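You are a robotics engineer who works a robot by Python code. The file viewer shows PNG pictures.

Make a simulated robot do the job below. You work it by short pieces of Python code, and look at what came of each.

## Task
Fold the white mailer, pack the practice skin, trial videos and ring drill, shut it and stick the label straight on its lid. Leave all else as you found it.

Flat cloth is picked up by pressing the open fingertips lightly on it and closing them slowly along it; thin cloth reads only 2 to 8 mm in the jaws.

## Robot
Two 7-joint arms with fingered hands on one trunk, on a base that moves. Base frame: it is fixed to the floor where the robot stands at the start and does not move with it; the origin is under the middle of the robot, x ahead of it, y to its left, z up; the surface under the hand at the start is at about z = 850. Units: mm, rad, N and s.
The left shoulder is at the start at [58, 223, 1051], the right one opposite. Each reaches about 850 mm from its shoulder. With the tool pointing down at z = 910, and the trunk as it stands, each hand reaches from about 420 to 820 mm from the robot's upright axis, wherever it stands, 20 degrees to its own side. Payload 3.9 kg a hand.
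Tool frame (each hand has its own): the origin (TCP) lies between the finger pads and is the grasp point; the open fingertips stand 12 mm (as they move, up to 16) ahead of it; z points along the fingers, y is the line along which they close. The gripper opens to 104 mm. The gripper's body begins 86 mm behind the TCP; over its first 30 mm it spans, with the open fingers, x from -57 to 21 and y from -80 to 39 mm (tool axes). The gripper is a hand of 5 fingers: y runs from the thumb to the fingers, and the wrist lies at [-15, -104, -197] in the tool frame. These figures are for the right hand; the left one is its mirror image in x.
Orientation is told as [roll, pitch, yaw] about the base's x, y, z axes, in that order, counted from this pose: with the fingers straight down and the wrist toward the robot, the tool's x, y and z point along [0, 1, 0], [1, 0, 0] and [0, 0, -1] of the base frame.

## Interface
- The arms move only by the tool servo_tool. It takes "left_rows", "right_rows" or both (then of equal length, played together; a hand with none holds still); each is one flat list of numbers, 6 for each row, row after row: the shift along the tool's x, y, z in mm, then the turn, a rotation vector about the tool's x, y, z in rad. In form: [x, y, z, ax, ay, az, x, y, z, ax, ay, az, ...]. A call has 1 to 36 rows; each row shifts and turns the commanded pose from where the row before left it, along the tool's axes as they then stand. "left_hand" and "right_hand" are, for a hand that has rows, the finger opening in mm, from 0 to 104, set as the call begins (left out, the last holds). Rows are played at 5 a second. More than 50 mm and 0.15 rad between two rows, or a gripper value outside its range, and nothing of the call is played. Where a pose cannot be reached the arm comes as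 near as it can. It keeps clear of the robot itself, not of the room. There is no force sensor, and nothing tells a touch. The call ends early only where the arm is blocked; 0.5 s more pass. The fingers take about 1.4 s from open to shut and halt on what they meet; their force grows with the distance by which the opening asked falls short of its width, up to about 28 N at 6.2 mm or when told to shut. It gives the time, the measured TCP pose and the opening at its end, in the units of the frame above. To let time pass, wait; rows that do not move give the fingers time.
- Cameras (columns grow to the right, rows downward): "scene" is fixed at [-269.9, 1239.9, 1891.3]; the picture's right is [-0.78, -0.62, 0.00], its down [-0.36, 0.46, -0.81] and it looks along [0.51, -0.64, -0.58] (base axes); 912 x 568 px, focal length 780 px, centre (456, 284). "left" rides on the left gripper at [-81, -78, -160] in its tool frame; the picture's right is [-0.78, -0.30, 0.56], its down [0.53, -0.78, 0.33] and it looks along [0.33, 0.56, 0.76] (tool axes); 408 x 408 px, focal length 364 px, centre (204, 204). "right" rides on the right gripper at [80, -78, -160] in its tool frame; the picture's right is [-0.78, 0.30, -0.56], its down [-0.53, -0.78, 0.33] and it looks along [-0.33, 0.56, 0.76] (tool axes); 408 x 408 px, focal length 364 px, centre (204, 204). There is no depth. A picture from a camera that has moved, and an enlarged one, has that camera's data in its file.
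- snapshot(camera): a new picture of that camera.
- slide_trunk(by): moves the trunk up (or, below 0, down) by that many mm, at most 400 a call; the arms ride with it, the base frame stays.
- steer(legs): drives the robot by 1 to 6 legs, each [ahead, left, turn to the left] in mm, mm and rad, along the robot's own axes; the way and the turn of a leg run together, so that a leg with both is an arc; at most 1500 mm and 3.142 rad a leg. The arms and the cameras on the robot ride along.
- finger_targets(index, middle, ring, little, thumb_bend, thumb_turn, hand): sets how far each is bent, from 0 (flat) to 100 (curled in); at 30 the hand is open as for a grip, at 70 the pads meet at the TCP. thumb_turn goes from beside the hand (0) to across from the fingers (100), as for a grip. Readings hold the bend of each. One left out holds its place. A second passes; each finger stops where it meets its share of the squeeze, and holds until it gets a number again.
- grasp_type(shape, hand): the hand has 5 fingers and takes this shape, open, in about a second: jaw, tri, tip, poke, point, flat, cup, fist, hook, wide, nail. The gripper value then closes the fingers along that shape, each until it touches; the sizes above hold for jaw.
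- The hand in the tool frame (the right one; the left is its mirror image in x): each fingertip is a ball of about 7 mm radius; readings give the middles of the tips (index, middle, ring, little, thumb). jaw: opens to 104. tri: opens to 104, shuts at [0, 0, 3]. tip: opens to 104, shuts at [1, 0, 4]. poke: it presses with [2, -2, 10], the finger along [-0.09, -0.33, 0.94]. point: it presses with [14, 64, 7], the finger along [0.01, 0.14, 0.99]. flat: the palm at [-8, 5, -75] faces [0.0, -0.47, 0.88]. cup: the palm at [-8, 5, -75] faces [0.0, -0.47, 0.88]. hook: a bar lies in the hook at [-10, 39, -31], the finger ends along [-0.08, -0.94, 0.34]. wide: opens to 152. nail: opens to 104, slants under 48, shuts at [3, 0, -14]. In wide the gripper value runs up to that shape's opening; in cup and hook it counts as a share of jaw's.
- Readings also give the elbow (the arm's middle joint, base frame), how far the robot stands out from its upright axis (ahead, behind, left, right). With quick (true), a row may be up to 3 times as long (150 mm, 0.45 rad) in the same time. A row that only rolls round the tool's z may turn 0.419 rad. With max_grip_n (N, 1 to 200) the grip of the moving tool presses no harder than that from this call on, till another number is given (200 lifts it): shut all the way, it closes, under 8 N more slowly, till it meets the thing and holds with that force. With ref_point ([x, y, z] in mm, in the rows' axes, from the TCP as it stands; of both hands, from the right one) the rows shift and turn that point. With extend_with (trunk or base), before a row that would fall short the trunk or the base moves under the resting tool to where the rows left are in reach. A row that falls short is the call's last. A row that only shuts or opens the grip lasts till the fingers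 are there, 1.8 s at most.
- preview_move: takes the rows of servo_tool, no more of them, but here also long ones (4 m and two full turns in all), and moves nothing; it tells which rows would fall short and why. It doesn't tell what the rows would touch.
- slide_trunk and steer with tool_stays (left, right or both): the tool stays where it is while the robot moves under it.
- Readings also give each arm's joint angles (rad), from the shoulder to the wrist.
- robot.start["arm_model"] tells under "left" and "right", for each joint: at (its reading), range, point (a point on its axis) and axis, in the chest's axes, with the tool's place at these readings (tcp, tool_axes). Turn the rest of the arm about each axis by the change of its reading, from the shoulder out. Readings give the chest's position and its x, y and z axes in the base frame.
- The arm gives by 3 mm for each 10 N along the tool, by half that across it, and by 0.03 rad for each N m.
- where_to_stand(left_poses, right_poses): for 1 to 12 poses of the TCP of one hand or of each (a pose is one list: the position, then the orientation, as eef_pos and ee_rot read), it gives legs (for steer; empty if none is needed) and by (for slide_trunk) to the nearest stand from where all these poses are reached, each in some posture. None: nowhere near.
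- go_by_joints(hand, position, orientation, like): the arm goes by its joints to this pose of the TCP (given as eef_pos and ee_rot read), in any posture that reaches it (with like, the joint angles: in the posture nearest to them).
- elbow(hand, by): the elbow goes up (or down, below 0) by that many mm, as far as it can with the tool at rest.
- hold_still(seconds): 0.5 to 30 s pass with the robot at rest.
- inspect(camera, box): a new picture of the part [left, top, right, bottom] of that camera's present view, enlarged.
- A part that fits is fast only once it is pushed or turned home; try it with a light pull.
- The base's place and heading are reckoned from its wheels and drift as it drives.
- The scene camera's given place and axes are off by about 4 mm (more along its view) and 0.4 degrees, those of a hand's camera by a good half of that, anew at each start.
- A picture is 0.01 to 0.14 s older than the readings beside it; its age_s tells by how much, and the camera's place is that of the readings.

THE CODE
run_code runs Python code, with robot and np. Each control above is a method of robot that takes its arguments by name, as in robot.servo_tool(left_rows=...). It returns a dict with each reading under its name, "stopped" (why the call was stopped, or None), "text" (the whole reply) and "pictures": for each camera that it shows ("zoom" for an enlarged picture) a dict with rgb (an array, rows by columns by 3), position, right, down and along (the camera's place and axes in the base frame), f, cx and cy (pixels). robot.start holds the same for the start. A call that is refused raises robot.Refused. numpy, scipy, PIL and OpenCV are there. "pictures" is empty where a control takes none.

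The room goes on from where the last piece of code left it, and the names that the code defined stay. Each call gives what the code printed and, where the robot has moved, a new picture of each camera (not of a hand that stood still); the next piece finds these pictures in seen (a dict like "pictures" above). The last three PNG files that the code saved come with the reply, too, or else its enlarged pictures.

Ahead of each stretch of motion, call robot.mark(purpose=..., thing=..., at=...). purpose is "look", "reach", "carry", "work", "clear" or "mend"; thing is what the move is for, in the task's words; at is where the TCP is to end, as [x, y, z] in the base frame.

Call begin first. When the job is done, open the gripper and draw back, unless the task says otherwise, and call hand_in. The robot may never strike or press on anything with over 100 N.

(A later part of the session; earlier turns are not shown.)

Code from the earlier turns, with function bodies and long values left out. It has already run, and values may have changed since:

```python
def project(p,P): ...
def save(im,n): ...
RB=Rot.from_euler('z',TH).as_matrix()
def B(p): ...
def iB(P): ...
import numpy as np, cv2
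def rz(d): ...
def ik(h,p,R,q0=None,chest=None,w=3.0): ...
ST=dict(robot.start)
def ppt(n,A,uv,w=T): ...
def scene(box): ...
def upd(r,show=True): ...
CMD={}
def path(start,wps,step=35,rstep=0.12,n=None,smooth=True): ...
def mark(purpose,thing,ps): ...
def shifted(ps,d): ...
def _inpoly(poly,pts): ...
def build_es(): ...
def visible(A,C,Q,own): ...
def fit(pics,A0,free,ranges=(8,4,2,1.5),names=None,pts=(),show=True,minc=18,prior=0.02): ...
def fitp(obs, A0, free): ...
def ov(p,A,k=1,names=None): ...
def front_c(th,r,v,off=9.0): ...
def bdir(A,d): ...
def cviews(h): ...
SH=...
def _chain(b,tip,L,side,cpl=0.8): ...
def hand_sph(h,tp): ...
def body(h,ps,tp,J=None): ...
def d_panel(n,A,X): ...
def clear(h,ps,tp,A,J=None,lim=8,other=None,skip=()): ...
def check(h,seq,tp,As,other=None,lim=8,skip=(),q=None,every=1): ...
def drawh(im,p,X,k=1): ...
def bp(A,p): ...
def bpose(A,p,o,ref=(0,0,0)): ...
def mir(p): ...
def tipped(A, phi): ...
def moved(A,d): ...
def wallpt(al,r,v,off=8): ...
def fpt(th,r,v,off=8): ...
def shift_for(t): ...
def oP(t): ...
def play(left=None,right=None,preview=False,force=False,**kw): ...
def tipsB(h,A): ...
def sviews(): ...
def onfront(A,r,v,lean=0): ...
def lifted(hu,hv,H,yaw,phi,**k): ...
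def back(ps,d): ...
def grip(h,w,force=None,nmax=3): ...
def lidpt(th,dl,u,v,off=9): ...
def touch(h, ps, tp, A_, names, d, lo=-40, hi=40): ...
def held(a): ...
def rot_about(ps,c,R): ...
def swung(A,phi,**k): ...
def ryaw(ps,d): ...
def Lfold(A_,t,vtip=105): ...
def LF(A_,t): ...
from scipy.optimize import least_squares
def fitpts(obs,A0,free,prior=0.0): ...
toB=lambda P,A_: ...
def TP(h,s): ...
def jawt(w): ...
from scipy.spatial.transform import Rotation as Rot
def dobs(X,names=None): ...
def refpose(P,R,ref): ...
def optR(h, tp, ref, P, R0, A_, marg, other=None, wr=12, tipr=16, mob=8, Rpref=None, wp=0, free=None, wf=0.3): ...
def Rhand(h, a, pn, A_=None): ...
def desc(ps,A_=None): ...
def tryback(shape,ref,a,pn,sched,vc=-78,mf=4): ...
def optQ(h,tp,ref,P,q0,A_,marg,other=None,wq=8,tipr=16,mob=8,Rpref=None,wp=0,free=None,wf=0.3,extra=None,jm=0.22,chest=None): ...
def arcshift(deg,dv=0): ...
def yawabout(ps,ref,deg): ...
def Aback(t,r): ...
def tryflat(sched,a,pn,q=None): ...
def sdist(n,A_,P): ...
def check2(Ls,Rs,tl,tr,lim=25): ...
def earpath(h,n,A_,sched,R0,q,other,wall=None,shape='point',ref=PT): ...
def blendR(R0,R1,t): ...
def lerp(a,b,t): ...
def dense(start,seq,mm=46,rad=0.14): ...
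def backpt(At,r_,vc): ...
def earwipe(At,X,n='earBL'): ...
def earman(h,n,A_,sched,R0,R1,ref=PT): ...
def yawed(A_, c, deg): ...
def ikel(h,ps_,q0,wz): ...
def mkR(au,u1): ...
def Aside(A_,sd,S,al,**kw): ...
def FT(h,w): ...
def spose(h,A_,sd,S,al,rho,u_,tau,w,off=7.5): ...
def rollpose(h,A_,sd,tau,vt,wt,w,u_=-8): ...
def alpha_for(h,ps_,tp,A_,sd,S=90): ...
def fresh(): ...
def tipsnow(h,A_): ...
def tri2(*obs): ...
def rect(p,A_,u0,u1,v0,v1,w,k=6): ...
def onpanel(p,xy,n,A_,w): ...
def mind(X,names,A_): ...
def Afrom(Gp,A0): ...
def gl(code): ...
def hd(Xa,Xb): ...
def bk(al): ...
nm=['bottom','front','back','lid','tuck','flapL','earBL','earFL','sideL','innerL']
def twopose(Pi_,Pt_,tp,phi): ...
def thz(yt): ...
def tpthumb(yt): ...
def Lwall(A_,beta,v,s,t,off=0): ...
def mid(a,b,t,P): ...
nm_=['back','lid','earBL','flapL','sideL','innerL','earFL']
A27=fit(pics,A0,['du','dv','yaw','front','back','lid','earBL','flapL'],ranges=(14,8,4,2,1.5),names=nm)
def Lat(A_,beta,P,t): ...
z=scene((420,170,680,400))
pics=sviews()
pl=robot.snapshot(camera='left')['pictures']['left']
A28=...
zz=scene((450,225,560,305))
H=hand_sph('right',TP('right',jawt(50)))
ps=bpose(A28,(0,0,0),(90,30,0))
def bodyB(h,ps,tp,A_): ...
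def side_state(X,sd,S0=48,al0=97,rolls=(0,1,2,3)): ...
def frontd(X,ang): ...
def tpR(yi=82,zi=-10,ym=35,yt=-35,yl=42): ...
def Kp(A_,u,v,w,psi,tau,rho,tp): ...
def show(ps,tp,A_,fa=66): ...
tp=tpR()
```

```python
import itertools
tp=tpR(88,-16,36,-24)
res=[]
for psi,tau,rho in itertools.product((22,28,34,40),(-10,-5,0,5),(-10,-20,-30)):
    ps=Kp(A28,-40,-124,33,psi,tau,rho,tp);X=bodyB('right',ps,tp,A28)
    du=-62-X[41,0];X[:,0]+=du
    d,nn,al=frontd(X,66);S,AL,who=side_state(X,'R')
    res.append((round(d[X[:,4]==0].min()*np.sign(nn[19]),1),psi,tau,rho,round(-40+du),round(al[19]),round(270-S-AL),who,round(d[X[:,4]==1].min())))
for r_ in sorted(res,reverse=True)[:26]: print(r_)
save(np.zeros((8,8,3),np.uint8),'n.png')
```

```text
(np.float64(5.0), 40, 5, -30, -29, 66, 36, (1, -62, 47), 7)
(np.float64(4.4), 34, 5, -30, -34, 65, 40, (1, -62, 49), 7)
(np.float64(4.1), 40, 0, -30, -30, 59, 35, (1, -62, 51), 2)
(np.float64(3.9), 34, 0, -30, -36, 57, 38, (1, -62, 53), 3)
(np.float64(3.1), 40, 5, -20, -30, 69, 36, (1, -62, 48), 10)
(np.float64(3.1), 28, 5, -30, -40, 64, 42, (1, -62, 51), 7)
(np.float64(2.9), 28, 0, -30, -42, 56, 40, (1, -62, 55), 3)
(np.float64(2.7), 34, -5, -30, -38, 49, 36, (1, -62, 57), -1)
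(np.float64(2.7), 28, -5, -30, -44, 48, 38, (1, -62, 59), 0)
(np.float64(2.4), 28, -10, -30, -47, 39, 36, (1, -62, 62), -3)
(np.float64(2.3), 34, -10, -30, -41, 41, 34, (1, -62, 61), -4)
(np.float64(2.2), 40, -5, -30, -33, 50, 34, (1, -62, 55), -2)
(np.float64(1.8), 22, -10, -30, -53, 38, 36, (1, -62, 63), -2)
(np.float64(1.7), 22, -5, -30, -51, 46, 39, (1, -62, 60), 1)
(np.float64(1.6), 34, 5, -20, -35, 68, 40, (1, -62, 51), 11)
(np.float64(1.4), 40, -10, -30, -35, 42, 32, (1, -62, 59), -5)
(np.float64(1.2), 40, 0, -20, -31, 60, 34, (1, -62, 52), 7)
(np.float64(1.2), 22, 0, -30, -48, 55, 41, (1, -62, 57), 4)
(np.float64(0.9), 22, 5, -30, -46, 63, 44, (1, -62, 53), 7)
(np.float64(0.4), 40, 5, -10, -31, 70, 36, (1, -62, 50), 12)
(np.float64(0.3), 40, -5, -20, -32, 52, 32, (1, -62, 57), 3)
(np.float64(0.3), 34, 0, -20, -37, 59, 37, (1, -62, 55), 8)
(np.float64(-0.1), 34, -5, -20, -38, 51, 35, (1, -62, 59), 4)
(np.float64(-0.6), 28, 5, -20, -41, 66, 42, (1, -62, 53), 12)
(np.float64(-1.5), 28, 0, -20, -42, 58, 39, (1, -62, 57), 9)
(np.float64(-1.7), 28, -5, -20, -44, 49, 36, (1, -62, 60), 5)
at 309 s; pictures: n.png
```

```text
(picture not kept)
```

```python
L52=CMD['left']
def Lb(beta,A_=None,b0=52,L=None):
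    A_=A_ or A28;L=L or L52
    return rot_about(L,bp(A_,(71.5,0,1.8)),Rot.from_rotvec(bdir(A_,(0,-1,0))*np.radians(beta-b0)).as_matrix())
tl=np.array(ST['left_fingertips']);q=np.array(ST['left_joint angles'])
for b in (60,72,80,90,93):
    ps=Lb(b);q,e,J=ik('left',ps[0],ps[1],q0=q);X=body('left',ps,tl,J)
    print(b,q.round(2),round(e,2),toB(iB(ps[0]),A28).round(),{k:int(v) for k,v in mind(X,['earFL','front','sideL','innerL'],A28).items()},int(dobs(X).min()),'elbow',iB(J[3]).round())
print(play(left=dense(L52,[Lb(b) for b in range(56,94,4)]),preview=True))
tp=np.array([[7,88,-16],[-11,38,5],[-28,23,1],[-44,40,-16],[-1,-24,4.]])
for k in [(-30,-160,40,0,55,0),(-30,-148,50,0,55,0),(-32,-135,54,3,50,0),(-35,-127,52,8,40,-6),(-40,-125,46,18,28,-14),(-46,-124,40,26,16,-20),(-47,-124,35,28,8,-20),(-47,-124,32,28,2,-20)]:
    print(k);show(Kp(A28,*k,tp),tp,A28)
print('upright')
for k in [(-30,-124,32,26,2,0),(-26,-124,32,26,2,0),(-22,-124,32,26,2,-5),(-30,-124,32,22,2,0)]:
    print(k);show(Kp(A28,*k,tp),tp,A28,90)
```

```text
60 [ 0.09  0.77 -0.42  2.08  0.52 -0.55  1.71] 0.01 [ 84. 101.  60.] {'earFL': 109, 'front': 142, 'sideL': 27, 'innerL': 35} 9 elbow [-469.  383.  102.]
72 [-0.04  0.66 -0.33  2.11  0.35 -0.45  1.55] 0.01 [ 72. 101.  61.] {'earFL': 88, 'front': 126, 'sideL': 27, 'innerL': 35} 21 elbow [-501.  357.   78.]
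80 [-0.11  0.6  -0.3   2.11  0.26 -0.35  1.45] 0.01 [ 64. 101.  61.] {'earFL': 75, 'front': 116, 'sideL': 27, 'innerL': 34} 28 elbow [-521.  339.   66.]
90 [-0.18  0.53 -0.28  2.08  0.15 -0.19  1.33] 0.01 [ 54. 101.  58.] {'earFL': 60, 'front': 102, 'sideL': 27, 'innerL': 29} 29 elbow [-542.  321.   57.]
93 [-0.2   0.51 -0.27  2.07  0.13 -0.14  1.29] 0.01 [ 51. 101.  57.] {'earFL': 56, 'front': 98, 'sideL': 27, 'innerL': 24} 29 elbow [-547.  315.   55.]
PREVIEW: every row is in reach

True
(-30, -160, 40, 0, 55, 0)
TCP [ -31. -150.   62.] S 50.0 inner from vert 111.5 (2, -3, 29) | idx tip [ -38. -112.  143.] nn -88 al 116 dmin 91 | mid [ -20. -124.   90.] d 76 nnmax -83 | lid 49 obs 16
(-30, -148, 50, 0, 55, 0)
TCP [ -31. -138.   72.] S 65.5 inner from vert 107.5 None | idx tip [ -38. -100.  153.] nn -92 al 125 dmin 99 | mid [ -20. -112.  100.] d 79 nnmax -87 | lid 48 obs 31
(-32, -135, 54, 3, 50, 0)
TCP [ -34. -123.   75.] S 79.5 inner from vert 93.5 None | idx tip [-43. -79. 153.] nn -87 al 126 dmin 95 | mid [-24. -94. 101.] d 76 nnmax -84 | lid 44 obs 43
(-35, -127, 52, 8, 40, -6)
TCP [ -40. -112.   70.] S 88.0 inner from vert 85.0 None | idx tip [-62. -57. 138.] nn -64 al 121 dmin 73 | mid [-36. -79.  92.] d 61 nnmax -69 | lid 52 obs 42
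(-40, -125, 46, 18, 28, -14)
TCP [ -50. -108.   60.] S 90.0 inner from vert 75.0 (2, -33, 29) | idx tip [-91. -48. 112.] nn -27 al 109 dmin 38 | mid [-54. -72.  76.] d 38 nnmax -46 | lid 67 obs 36
(-46, -124, 40, 26, 16, -20)
TCP [ -60. -106.   49.] S 91.5 inner from vert 56.5 (1, -68, 43) | idx tip [-113.  -43.   84.] nn 4 al 92 dmin 13 | mid [-69. -68.  59.] d 15 nnmax -23 | lid 78 obs 30
(-47, -124, 35, 28, 8, -20)
TCP [ -61. -105.   42.] S 91.5 inner from vert 46.0 (1, -69, 50) | idx tip [-115.  -38.   66.] nn 14 al 76 dmin 7 | mid [-70. -66.  46.] d 8 nnmax -16 | lid 84 obs 25
(-47, -124, 32, 28, 2, -20)
TCP [ -60. -104.   36.] S 92.0 inner from vert 40.0 (1, -68, 56) | idx tip [-113.  -33.   52.] nn 18 al 63 dmin 4 | mid [-68. -65.  37.] d 5 nnmax -13 | lid 91 obs 22
upright
(-30, -124, 32, 26, 2, 0)
TCP [ -41. -103.   37.] S 92.0 inner from vert 36.5 (2, -26, 53) | idx tip [-86. -28.  56.] nn 14 al 54 dmin 0 | mid [-48. -64.  33.] d 7 nnmax -16 | lid 25 obs 22
(-26, -124, 32, 26, 2, 0)
TCP [ -37. -103.   37.] S 92.0 inner from vert 36.5 (2, -22, 53) | idx tip [-82. -28.  56.] nn 10 al 54 dmin -4 | mid [-44. -64.  33.] d 11 nnmax -20 | lid 22 obs 22
(-22, -124, 32, 26, 2, -5)
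TCP [ -34. -103.   37.] S 92.0 inner from vert 37.5 (2, -18, 51) | idx tip [-80. -28.  55.] nn 8 al 53 dmin -5 | mid [-40. -64.  34.] d 11 nnmax -21 | lid 31 obs 22
(-30, -124, 32, 22, 2, 0)
TCP [ -40. -102.   37.] S 92.0 inner from vert 36.0 (2, -22, 52) | idx tip [-79. -24.  56.] nn 8 al 54 dmin -5 | mid [-44. -63.  33.] d 12 nnmax -22 | lid 29 obs 22
at 309 s; pictures: scene
```

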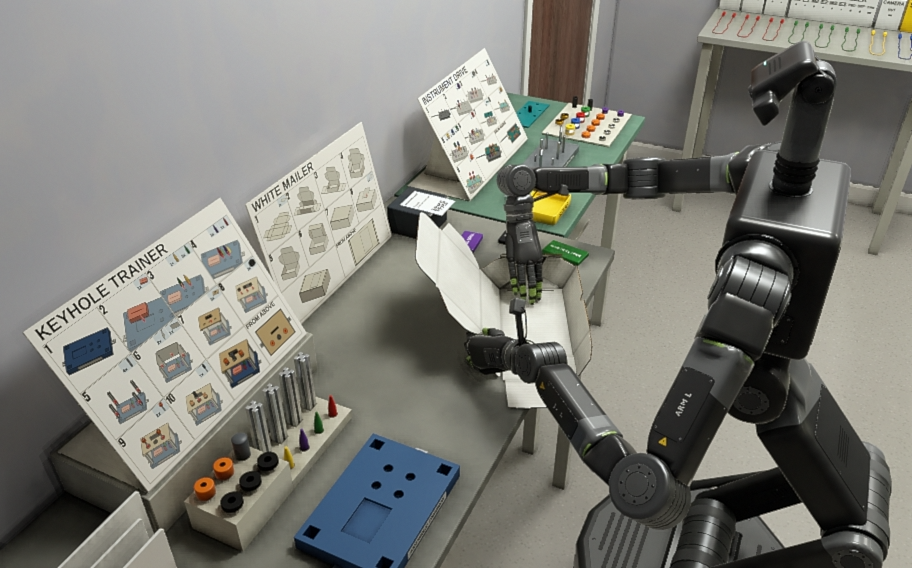

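```python
mark('work','white mailer back wall',Lb(72))
play(left=[Lb(b) for b in (56,61,66,70,72)])
print(ST['left_bend'],ST['left_fingertips'])
pics=sviews()
A29=fit(pics,dict(A28,back=70),['du','dv','yaw','front','back','lid','flapL'],ranges=(10,6,3,2,1.5),names=nm)
z=scene((420,170,680,400)); save(ov(z,A29,1),'a.png');print(tipsB('left',A29))
```

```text
NOTE ["left joints allow a turn about the tool's z of: [5.76, -2.269]"]
t 310.7
left [-67.   75.4  59.5] fingers 2.6  err [ 0.7  1.8 -1.6] [ 0.3 -0.3  0.1] q [-0.    0.76 -0.43  2.12  0.16 -0.43  1.81] elb [-488.  379.   97.]
right [ -37.1 -166.5   27.5] fingers 111.0  err [1.4 3.8 8.6] [1.9 0.3 0.6] q [ 1.13  0.38 -1.07  1.25  1.52 -1.68 -1.36] elb [-214. -393.  209.]
[55.0, 63.0, 70.0, 36.0, 77.0, 100.0] [[-7.4, 23.9, 5.2], [10.7, 16.1, 3.2], [28.3, 7.9, -0.9], [42.7, 52.3, -16.6], [-3.7, 8.9, -3.0]]
{'du': -93.1, 'dv': -51.5, 'yaw': 26.3, 'front': 66.6, 'back': 67.6, 'lid': -0.7, 'flapL': 7.5} n 354 inl 331 med 0.2
[[103, 94, 66], [96, 103, 49], [89, 113, 34], [135, 131, 29], [88, 103, 65]]
at 311 s; pictures: scene, left, a.png
```

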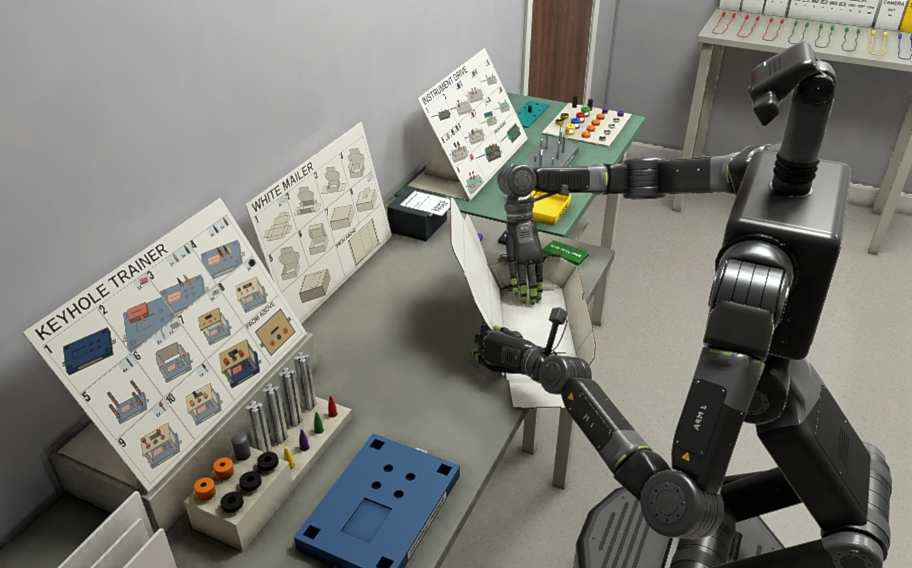

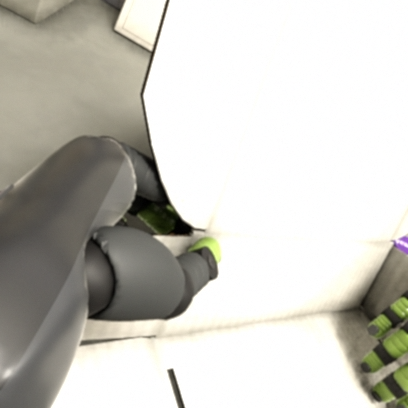

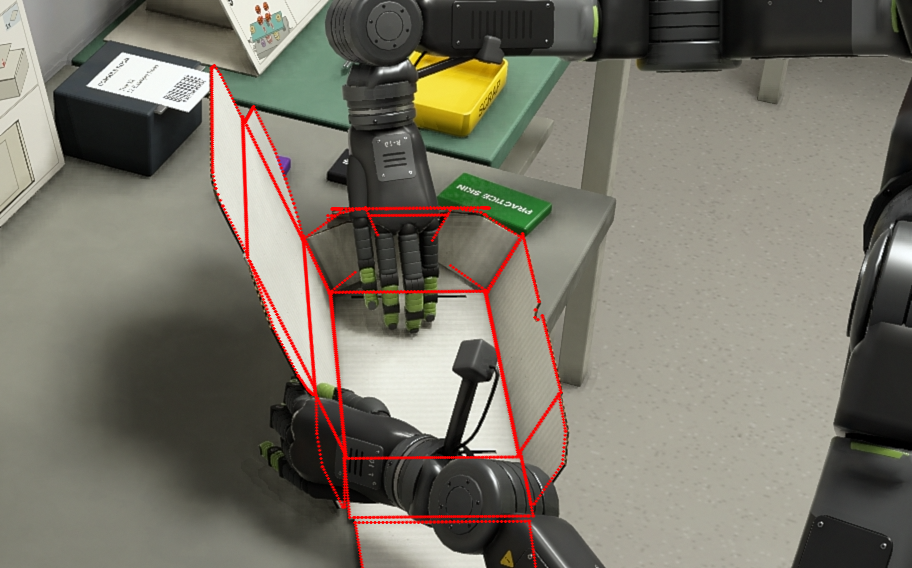

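```python
tp0=np.array(ST['right_fingertips'])
K0=Kp(A29,-28,-166,46,0,55,0,tp)
R0=CMD['right']
Up=bpose(A29,(-8,-138,100),(96,0,3))
Up2=bpose(A29,(-20,-158,105),(92,30,0))
K00=Kp(A29,-28,-176,66,0,52,0,tp)
seq=path(R0,[shifted(R0,(0,0,40)),Up,Up2,K00],step=25,rstep=0.12)
Ar=dict(A29,sideR=48,ridgeR=30,innerR=67,earBR=58,earFR=58)
nmr=['sideR','ridgeR','innerR','earFR','earBR','front','back','lid','flapR']
q=np.array(ST['right_joint angles'])
for ps in seq:
    q,e,J=ik('right',ps[0],ps[1],q0=q);X=body('right',ps,tp0,J)
    print(toB(iB(ps[0]),A29).round(),[int(x) for x in mind(X,nmr,Ar).values()],int(dobs(X).min()),q.round(1),round(e,1))
X=body('right',K00,tp);print([int(x) for x in mind(X,nmr,Ar).values()])
keys=[(-28,-160,42,0,55,0),(-30,-148,50,0,55,0),(-32,-135,54,3,50,0),(-35,-127,52,8,40,-6),(-40,-125,46,18,28,-14),(-46,-124,40,26,16,-20),(-47,-124,35,28,8,-20),(-47,-124,32,28,2,-20),(-30,-124,32,26,2,0)]
allseq=dense(R0,seq+[Kp(A29,*k,tp) for k in keys]);print(len(allseq))
print(play(right=allseq,preview=True))
save(np.zeros((8,8,3),np.uint8),'n.png')
```

```text
[  -4. -131.   43.] [19, 18, 1, 46, 40, 50, 44, 52, 56] 16 [ 1.4  0.4 -1.5  1.3  1.8 -1.5 -1.3] 0.0
[  -4. -131.   65.] [27, 23, 12, 53, 44, 60, 53, 56, 64] 41 [ 1.5  0.5 -1.5  1.3  1.9 -1.5 -1.3] 0.0
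[  -6. -135.   90.] [43, 38, 23, 60, 54, 71, 67, 67, 74] 74 [ 1.5  0.5 -1.5  1.2  2.  -1.5 -1.4] 0.0
[  -9. -139.  101.] [48, 43, 20, 62, 61, 77, 78, 75, 80] 88 [ 1.4  0.5 -1.4  1.2  2.1 -1.5 -1.4] 0.0
[ -11. -143.  102.] [47, 43, 16, 62, 64, 79, 85, 80, 83] 83 [ 1.4  0.5 -1.4  1.2  2.1 -1.6 -1.5] 0.0
[ -14. -148.  104.] [47, 42, 15, 62, 67, 82, 92, 84, 85] 77 [ 1.3  0.6 -1.3  1.1  2.2 -1.6 -1.5] 0.0
[ -16. -152.  105.] [46, 42, 17, 61, 70, 85, 99, 89, 89] 70 [ 1.3  0.6 -1.2  1.1  2.2 -1.7 -1.6] 0.0
[ -19. -156.  105.] [44, 41, 22, 60, 71, 88, 104, 93, 93] 63 [ 1.2  0.5 -1.1  1.   2.3 -1.7 -1.6] 0.0
[ -21. -159.  105.] [41, 39, 27, 58, 71, 91, 109, 97, 96] 58 [ 1.2  0.5 -1.   0.9  2.3 -1.8 -1.6] 0.0
[ -24. -162.  101.] [38, 36, 30, 54, 69, 91, 112, 101, 99] 50 [ 1.1  0.5 -1.   0.8  2.3 -1.8 -1.7] 0.1
[ -26. -163.   95.] [34, 34, 31, 50, 66, 89, 112, 104, 99] 39 [ 1.1  0.5 -0.9  0.7  2.4 -1.9 -1.7] 0.1
[ -29. -164.   87.] [34, 34, 31, 46, 63, 86, 112, 107, 99] 27 [ 1.   0.4 -0.9  0.6  2.4 -2.  -1.8] 0.1
[7, 3, 3, 20, 42, 81, 102, 103, 93]
27
PREVIEW: every row is in reach

True
at 311 s; pictures: scene, n.png
```

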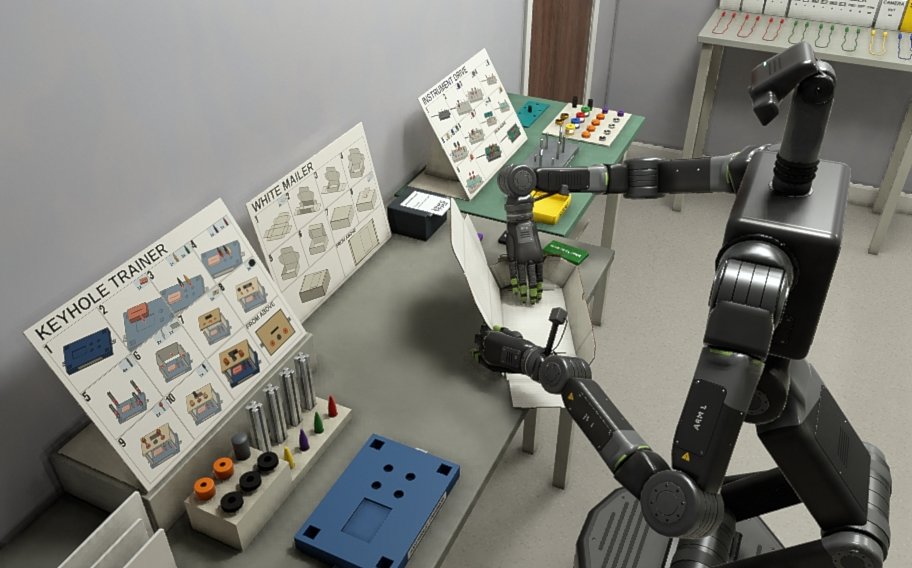

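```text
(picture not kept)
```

```python
mark('work','white mailer back wall',CMD['left'])
upd(robot.finger_targets(index=80,middle=84,ring=74,thumb_bend=92,hand='left'),False);print(ST['left_bend'],ST['left_fingertips'])
K00=Kp(A29,-28,-180,66,0,46,-10,tp)
Up2=bpose(A29,(-20,-158,105),(92,28,-5))
seq=path(R0,[shifted(R0,(0,0,40)),Up,Up2,K00],step=25,rstep=0.12)
L68=shifted(CMD['left'],(0,0,-3.5))
mark('mend','white mailer right side',K00)
play(left=[L68],right=seq)
upd(robot.finger_targets(index=0,middle=46,ring=56,little=44,thumb_bend=58,hand='right'),False);print(ST['right_bend'],ST['right_fingertips'])
z=scene((420,170,680,400)); save(z['rgb'],'a.png')
```

```text
[56.0, 67.0, 72.0, 36.0, 77.0, 100.0] [[-5.4, 22.3, 5.4], [11.3, 13.1, 2.5], [25.3, 4.1, -4.0], [42.7, 52.3, -16.6], [-5.4, 8.0, -4.8]]
NOTE ["left joints allow a turn about the tool's z of: [5.76, -2.269]", "right joints allow a turn about the tool's z of: [5.061, -0.175]"]
t 315.3
left [-68.5  73.1  56. ] fingers 4.6  err [-0.8 -0.4 -1.6] [ 0.3 -0.1 -0.1] q [-0.01  0.76 -0.43  2.11  0.16 -0.41  1.81] elb [-493.  377.   95.]
right [ -47.  -214.1   84.5] fingers 108.8  err [ 1.6  0.8 -1.1] [0.3 0.2 0.1] q [ 0.94  0.44 -0.61  0.82  2.17 -1.92 -1.81] elb [-252. -417.  168.]
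[3.0, 46.0, 55.0, 44.0, 47.0, 99.0] [[10.1, 92.6, -19.6], [-10.7, 38.3, 4.3], [-27.6, 27.5, 1.2], [-43.6, 42.1, -11.1], [2.2, -25.0, 4.4]]
at 317 s; pictures: scene, right, left, a.png
```

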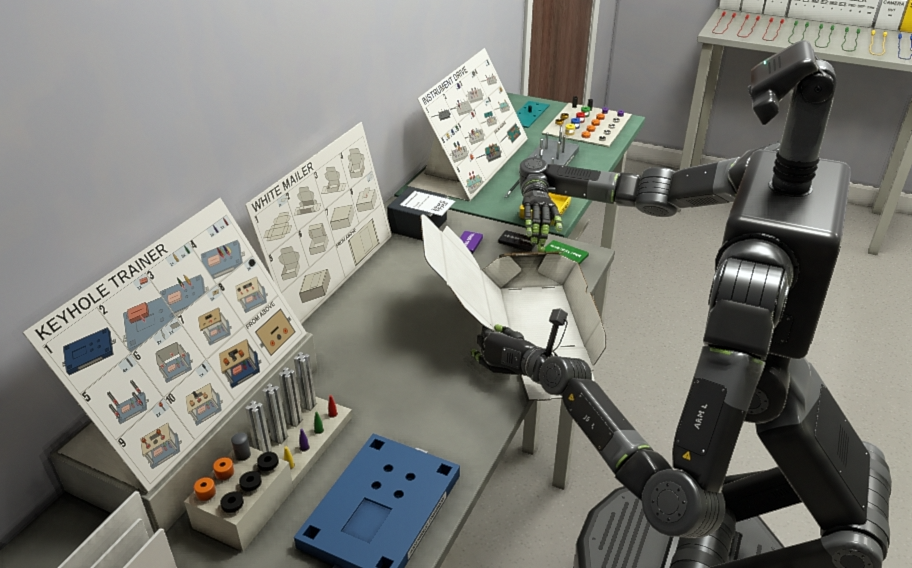

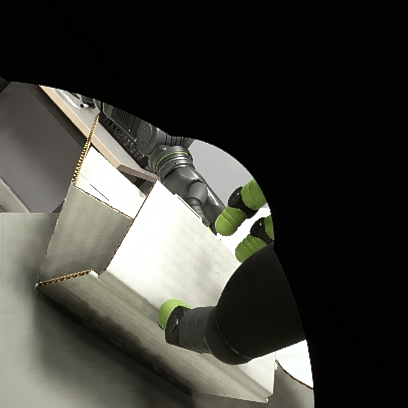

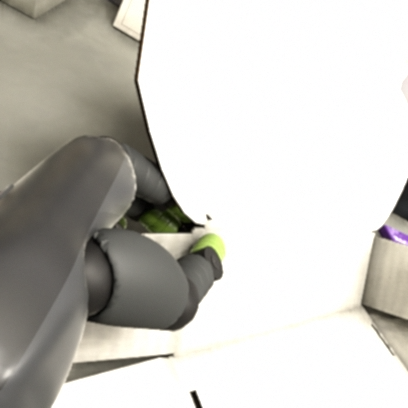

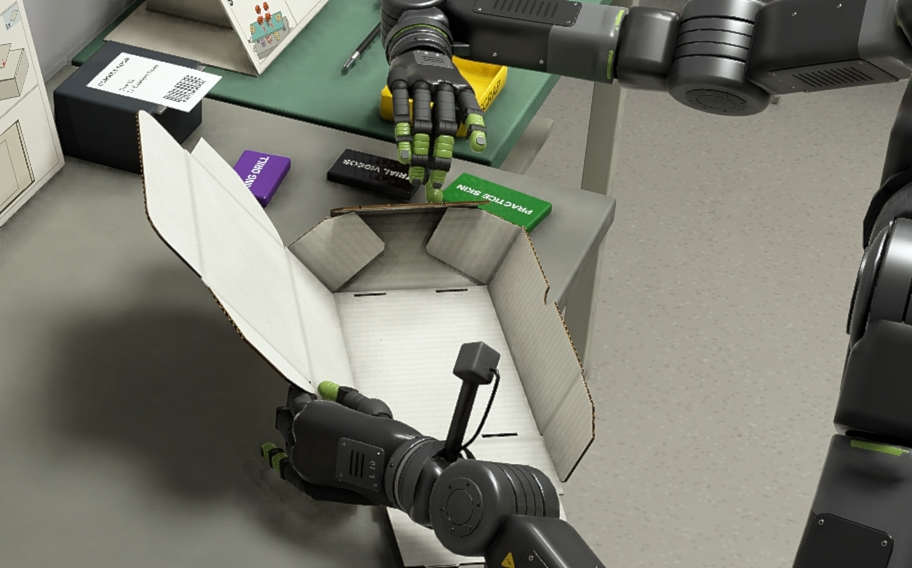

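```python
pics=sviews();pl=robot.snapshot(camera='left')['pictures']['left'];pr=robot.snapshot(camera='right')['pictures']['right']
nm2=nm+['flapR']
best=None
for yaw0,du0,dv0,b0 in((32,-107,-58,54),(30,-103,-60,56),(33,-110,-55,52)):
    A_=fit(pics,dict(A29,back=b0,yaw=yaw0,du=du0,dv=dv0),['du','dv','yaw','front','back','lid','flapL','pitch','roll','dw'],ranges=(16,10,6,3,2,1.5),names=nm2)
A30=A_
z=scene((420,170,680,400)); save(ov(z,A30,1),'a.png');save(ov(pl,A30,2),'b.png');save(ov(pr,A30,2),'c.png');print(tipsB('left',A30),ST['left_bend'],ST['left_fingertips'])
```

```text
{'du': -96.3, 'dv': -68.3, 'yaw': 30.6, 'front': 64.3, 'back': 50.9, 'lid': -0.2, 'flapL': 10.9, 'pitch': -0.3, 'roll': 2.5, 'dw': -0.5} n 469 inl 454 med 0.23
{'du': -96.2, 'dv': -68.5, 'yaw': 30.6, 'front': 64.3, 'back': 50.9, 'lid': -0.2, 'flapL': 10.9, 'pitch': -0.3, 'roll': 2.5, 'dw': -0.7} n 469 inl 454 med 0.24
{'du': -96.6, 'dv': -68.0, 'yaw': 30.5, 'front': 64.6, 'back': 50.6, 'lid': 0.1, 'flapL': 11.0, 'pitch': -0.3, 'roll': 2.5, 'dw': -0.2} n 471 inl 456 med 0.26
[[118, 96, 60], [106, 110, 46], [98, 124, 32], [153, 132, 25], [104, 109, 64]] [55.0, 70.0, 74.0, 36.0, 76.0, 100.0] [[-6.0, 23.8, 7.2], [11.2, 8.8, 0.7], [28.8, -0.9, -6.2], [42.7, 52.3, -16.6], [-6.6, 7.9, -4.8]]
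at 317 s; pictures: a.png, b.png, c.png
```

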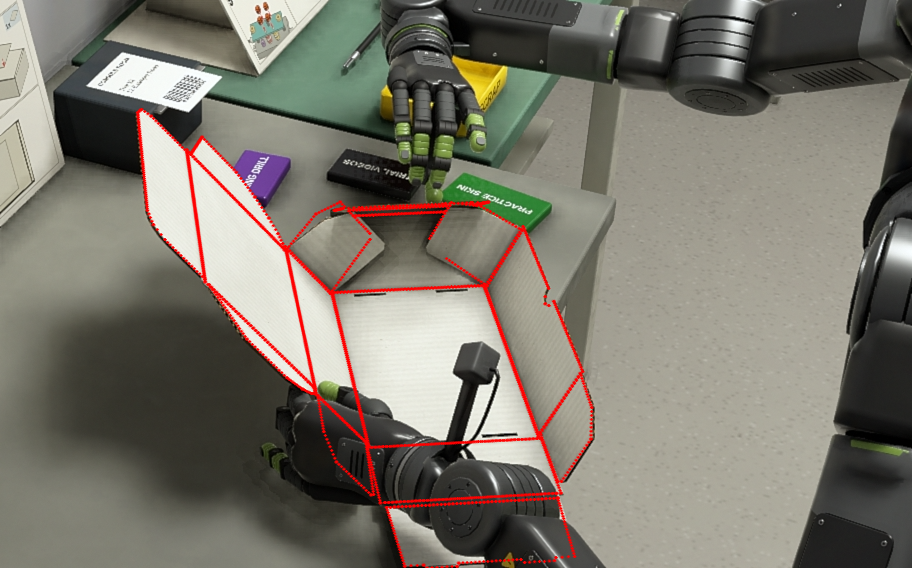

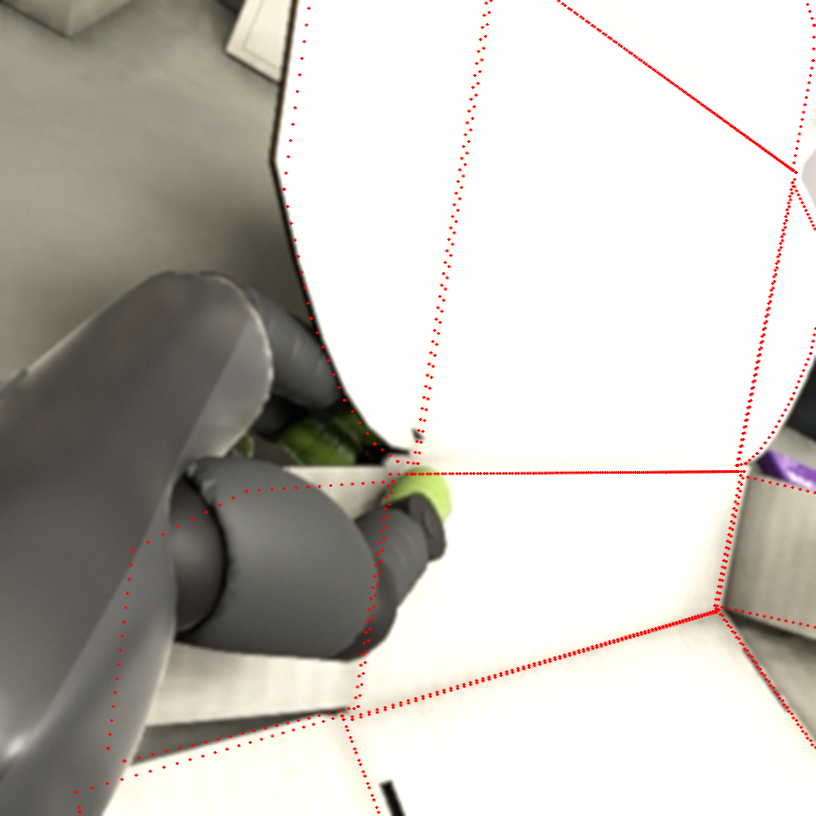

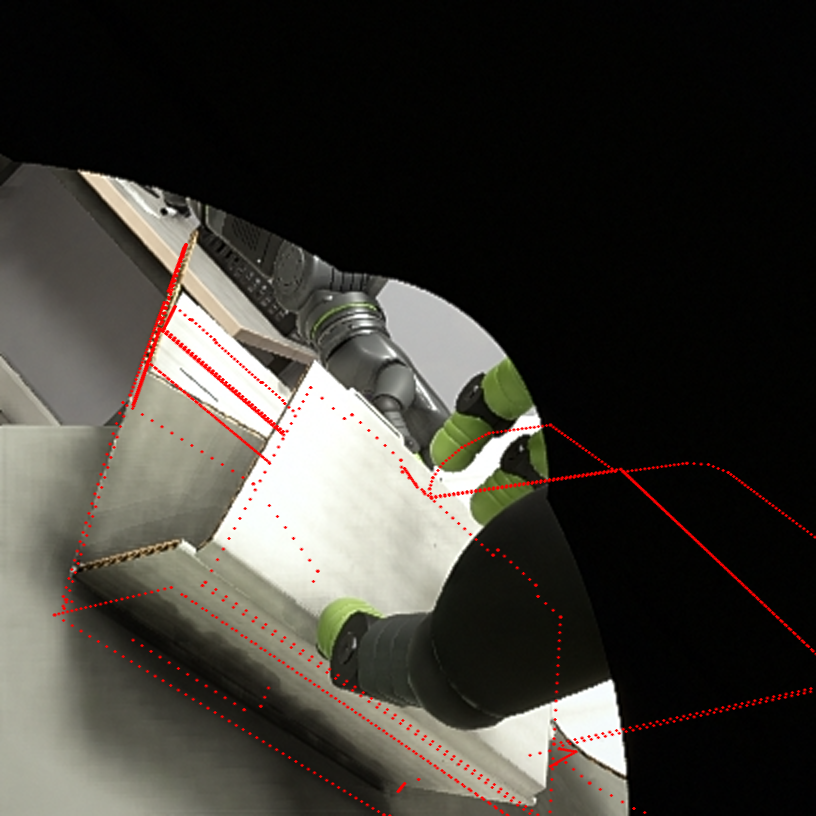

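```python
def fitP(obs,A0,free,prior=0.02):
    x0=np.array([A0.get(k,0) for k in free],float)
    def f(x):
        A_=dict(A0,**dict(zip(free,x)));r=[]
        for pic,n,uv,px in obs: r+=list(np.ravel(project(pic,B(ppt(n,A_,uv))))[:2]-np.array(px))
        return np.r_[r,prior*(x-x0)]
    s=least_squares(f,x0);print(np.round(s.fun[:2*len(obs)],1).tolist());A_=dict(A0,**dict(zip(free,s.x)));print({k:round(float(A_[k]),1) for k in free});return A_
obs=[]
for n,uv in [('bottom',(-71.5,-116)),('bottom',(71.5,-116)),('bottom',(-71.5,116)),('bottom',(71.5,116)),('front',(-143,-113)),('front',(-143,113)),('back',(142,-113)),('lid',(282,-105)),('lid',(282,105))]:
    px=np.ravel(project(z,B(ppt(n,A30,uv))))[:2];obs.append((z,n,uv,px))
print([o[3].round() for o in obs])
obs+=[(pr,'front',(-143,-113),(149/2,365/2)),(pr,'front',(-143,113),(196/2,231/2)),(pr,'bottom',(-71.5,-116),(76/2,570/2))]
obs+=[(pl,'back',(142,-113),(756/2,462/2)),(pl,'bottom',(71.5,-113),(722/2,610/2)),(pl,'bottom',(71.5,113),(349/2,710/2))]
A31=fitP(obs,A30,['du','dv','dw','yaw','pitch','roll','front','back','lid'])
save(ov(pr,A31,2),'c.png');print(tipsB('left',A31))
```

```text
[array([485., 285.]), array([332., 292.]), array([540., 438.]), array([369., 447.]), array([523., 226.]), array([583., 372.]), array([285., 246.]), array([187., 150.]), array([205., 282.])]
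[3.6, -0.8, 2.5, -1.3, 2.4, -0.1, 1.0, -0.8, 2.9, -1.5, 1.7, -0.9, 2.2, -1.9, -0.2, -1.7, -2.1, -1.5, 1.1, 0.7, 0.3, 3.5, 1.6, 4.1, -3.2, 1.4, -0.8, -1.1, -3.9, 0.1]
{'du': -100.9, 'dv': -61.2, 'dw': 7.0, 'yaw': 30.1, 'pitch': -0.3, 'roll': 2.6, 'front': 65.3, 'back': 50.6, 'lid': -0.7}
[[118, 89, 60], [105, 102, 46], [98, 116, 32], [153, 125, 25], [103, 101, 64]]
at 317 s; pictures: c.png
```

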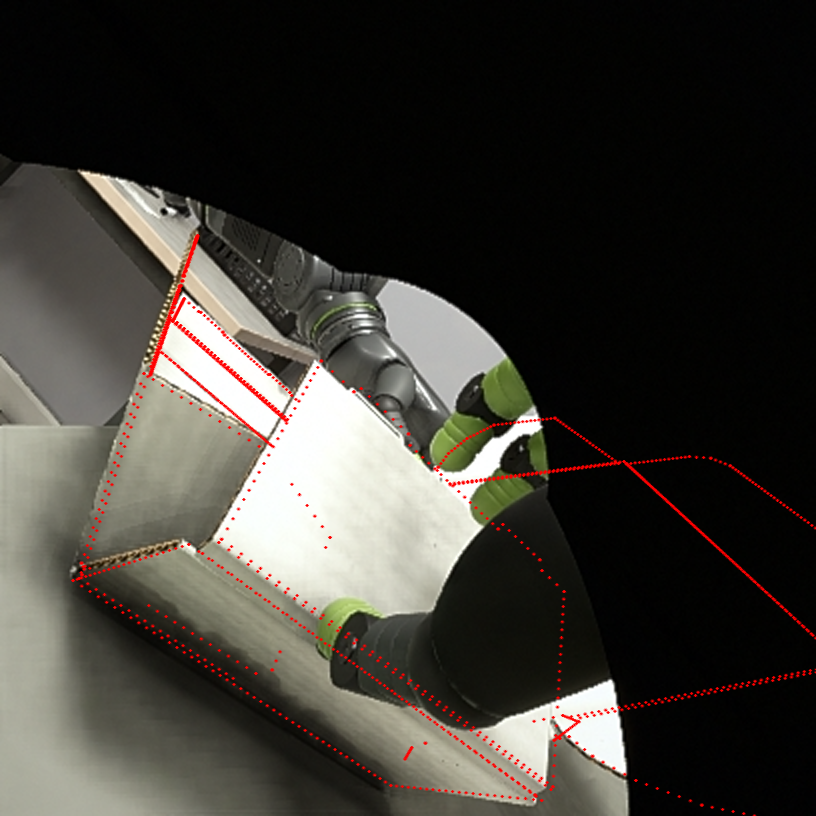

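```python
Ld=shifted(CMD['left'],(4,0,-9))
mark('mend','white mailer back wall',Ld)
play(left=[lerp(CMD['left'],Ld,0.6),Ld])
upd(robot.finger_targets(index=55,middle=62,ring=62,thumb_bend=52,hand='left'),False);print(ST['left_bend'],ST['left_fingertips'])
pics=sviews()
A32=fit(pics,dict(A31,dw=1,roll=0,pitch=0,du=-95,dv=-60,yaw=29),['du','dv','yaw','front','back','lid','flapL'],ranges=(16,10,6,3,2,1.5),names=nm2)
z=scene((420,170,680,400)); save(ov(z,A32,1),'a.png');print(tipsB('left',A32))
```

```text
NOTE ["left joints allow a turn about the tool's z of: [5.76, -2.269]"]
t 317.5
left [-63.2  74.7  50. ] fingers 4.0  err [0.4 1.2 1.4] [-0.  -0.2 -0.1] q [-0.    0.75 -0.44  2.08  0.16 -0.38  1.8 ] elb [-489.  378.   95.]
right [ -47.  -214.1   84.5] fingers 108.8  err [ 1.6  0.8 -1.1] [0.1 0.2 0.3] q [ 0.94  0.44 -0.61  0.82  2.17 -1.92 -1.81] elb [-252. -417.  168.]
[54.0, 62.0, 66.0, 34.0, 51.0, 99.0] [[-6.3, 26.4, 3.6], [10.8, 20.6, 0.6], [30.6, 13.7, -2.0], [44.9, 53.4, -16.4], [-3.2, -25.0, 0.4]]
{'du': -98.4, 'dv': -60.2, 'yaw': 29.7, 'front': 65.7, 'back': 49.9, 'lid': 0.6, 'flapL': 12.6} n 426 inl 406 med 0.24
[[123, 92, 56], [119, 101, 41], [114, 111, 23], [156, 126, 17], [72, 101, 51]]
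at 319 s; pictures: scene, right, left, a.png
```

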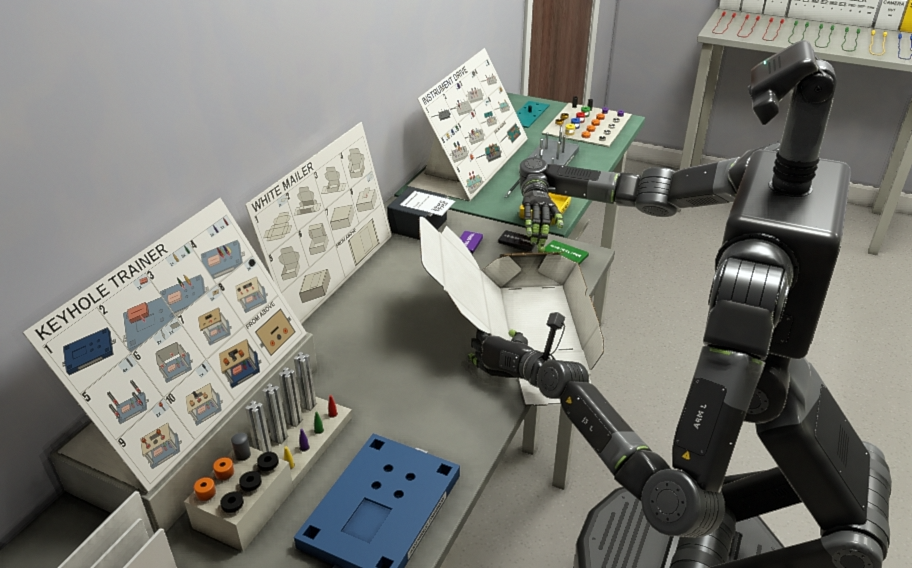

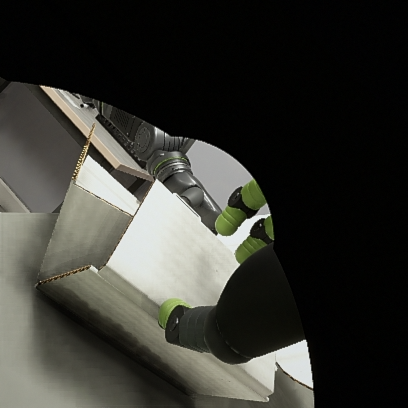

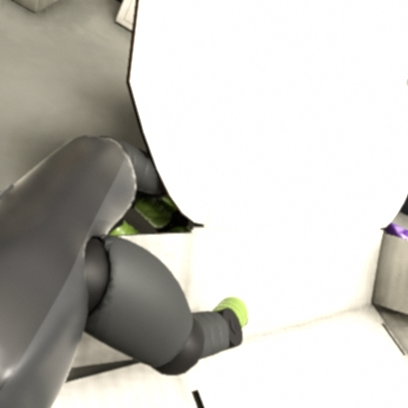

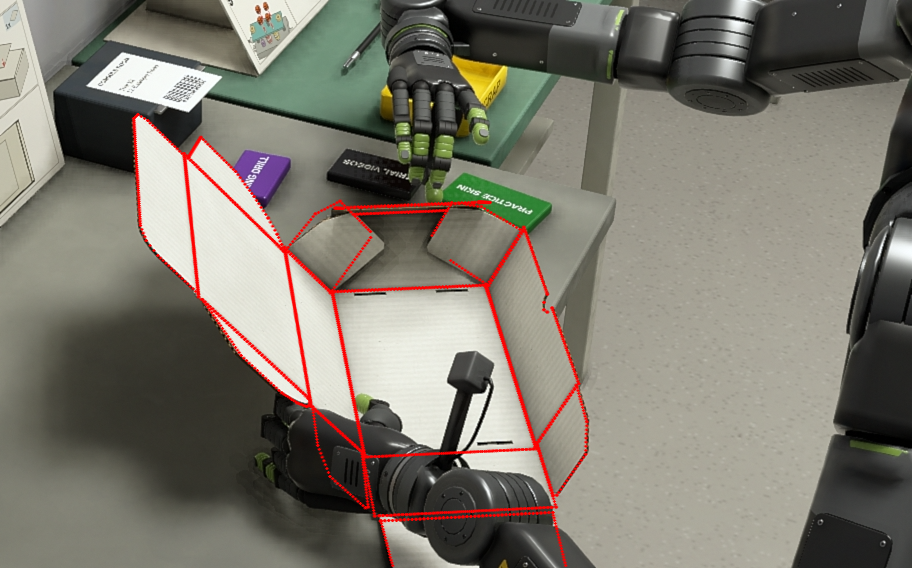

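```python
G2=Lat(A32,80,(101,98,54.5),19)
tl=np.array(ST['left_fingertips']);X=body('left',G2,tl);print({k:round(v) for k,v in mind(X,nm_,A32).items()},dobs(X).min())
mark('mend','white mailer back wall',G2)
play(left=path(CMD['left'],[G2],n=3))
upd(robot.finger_targets(index=70,middle=70,ring=69,little=52,hand='left'),False);print(ST['left_bend'],ST['left_fingertips'])
upd(robot.finger_targets(thumb_bend=74,hand='left'),False);print(ST['left_bend'],ST['left_fingertips'])
pics=sviews()
A33=fit(pics,dict(A32,back=72,yaw=26,du=-92,dv=-55),['du','dv','yaw','front','back','lid','flapL'],ranges=(20,12,6,3,2,1.5),names=nm2)
z=scene((420,170,680,400)); save(ov(z,A33,1),'a.png');print(tipsB('left',A33))
```

```text
{'back': 3, 'lid': 1, 'earBL': -4, 'flapL': 4, 'sideL': 34, 'innerL': 35, 'earFL': 116} 0.6765731402955435
NOTE ["left joints allow a turn about the tool's z of: [5.934, -2.094]"]
t 319.8
left [-59.9  74.7  53.6] fingers 42.5  err [-0.8 -0.2 -0.9] [ 0.1 -0.1 -0.2] q [ 0.01  0.7  -0.4   2.13  0.27 -0.58  1.9 ] elb [-484.  366.   86.]
right [ -46.9 -214.3   84.5] fingers 109.3  err [ 1.7  0.6 -1.1] [0.3 0.2 0.2] q [ 0.94  0.44 -0.61  0.82  2.17 -1.92 -1.81] elb [-252. -417.  168.]
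[72.0, 70.0, 69.0, 51.0, 55.0, 100.0] [[-4.8, -0.2, 1.6], [11.3, 7.2, 4.6], [28.1, 8.3, -0.3], [43.4, 34.1, -11.7], [0.4, -31.7, 3.3]]
[61.0, 69.0, 69.0, 52.0, 75.0, 100.0] [[-5.5, 15.7, 5.6], [10.6, 8.2, 4.5], [28.1, 8.3, -0.3], [43.4, 33.8, -11.9], [-2.9, 0.8, -0.5]]
{'du': -93.0, 'dv': -45.2, 'yaw': 29.7, 'front': 3.8, 'back': 78.9, 'lid': -6.9, 'flapL': -46.9} n 105 inl 86 med 0.48
[[104, 81, 54], [95, 87, 41], [92, 97, 26], [115, 113, 11], [90, 87, 56]]
at 322 s; pictures: scene, left, a.png
```

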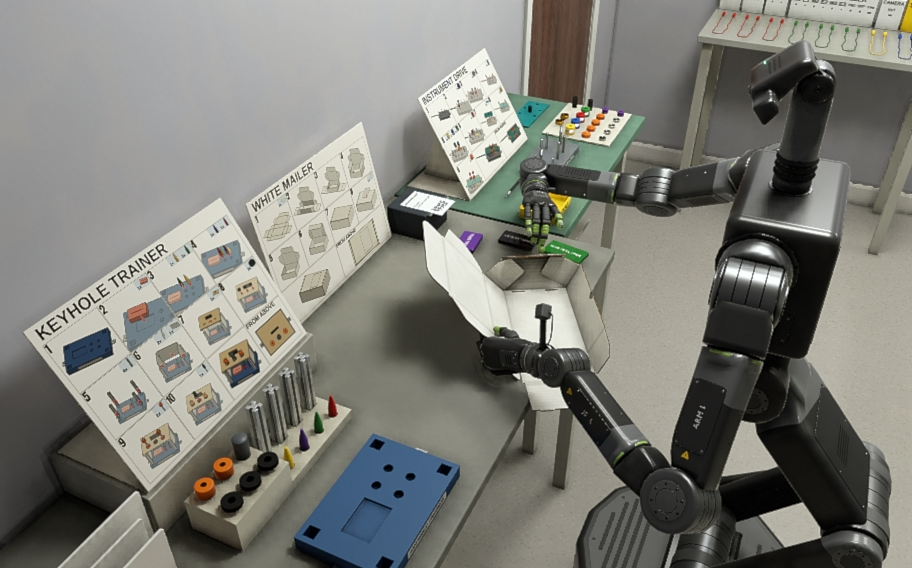

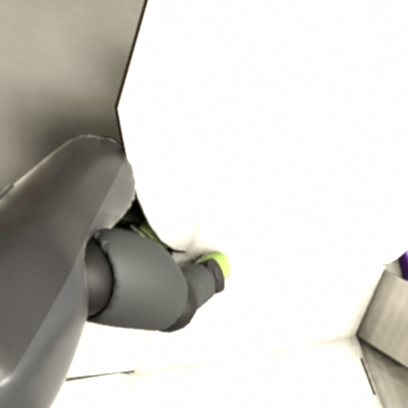

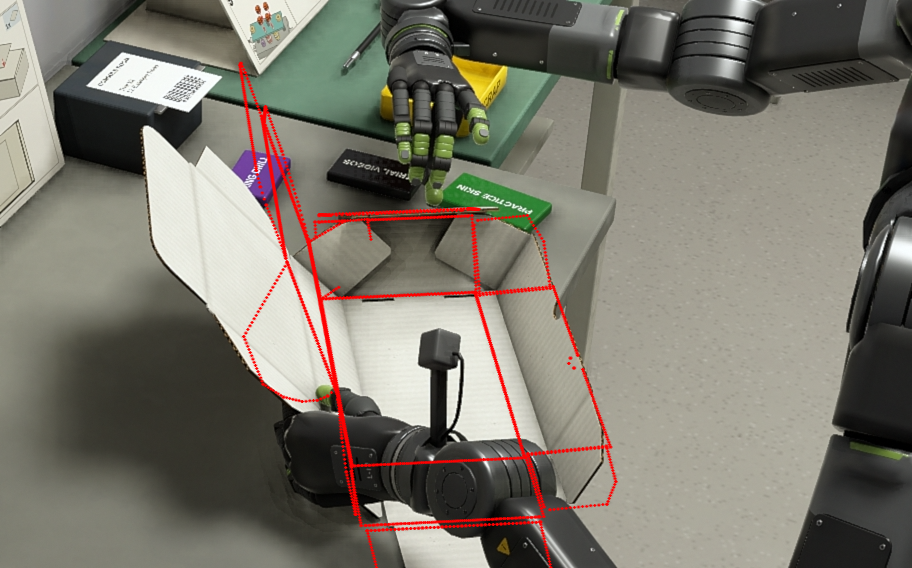

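```python
A33=fit(pics,dict(A32,back=51,yaw=32,du=-112,dv=-60),['du','dv','yaw','front','back','lid','flapL'],ranges=(16,10,6,3,2,1.5),names=nm2)
save(ov(z,A33,1),'a.png');print(tipsB('left',A33))
pl=robot.snapshot(camera='left')['pictures']['left'];pr=robot.snapshot(camera='right')['pictures']['right']
save(np.hstack([np.array(ov(pl,A33,2)),np.array(ov(pr,A33,2))]),'b.png')
print([bp(A33,(a,b,0)).round() for a in(-71,71) for b in (-116,116)])
```

```text
{'du': -110.5, 'dv': -55.1, 'yaw': 30.2, 'front': 66.9, 'back': 47.6, 'lid': 3.0, 'flapL': 10.5} n 453 inl 404 med 0.23
[[125, 80, 54], [116, 86, 41], [113, 96, 26], [137, 112, 11], [111, 86, 56]]
[array([-113., -191.,    0.]), array([-230.,    9.,    0.]), array([   9., -120.,    0.]), array([-108.,   81.,    0.])]
at 322 s; pictures: a.png, b.png
```

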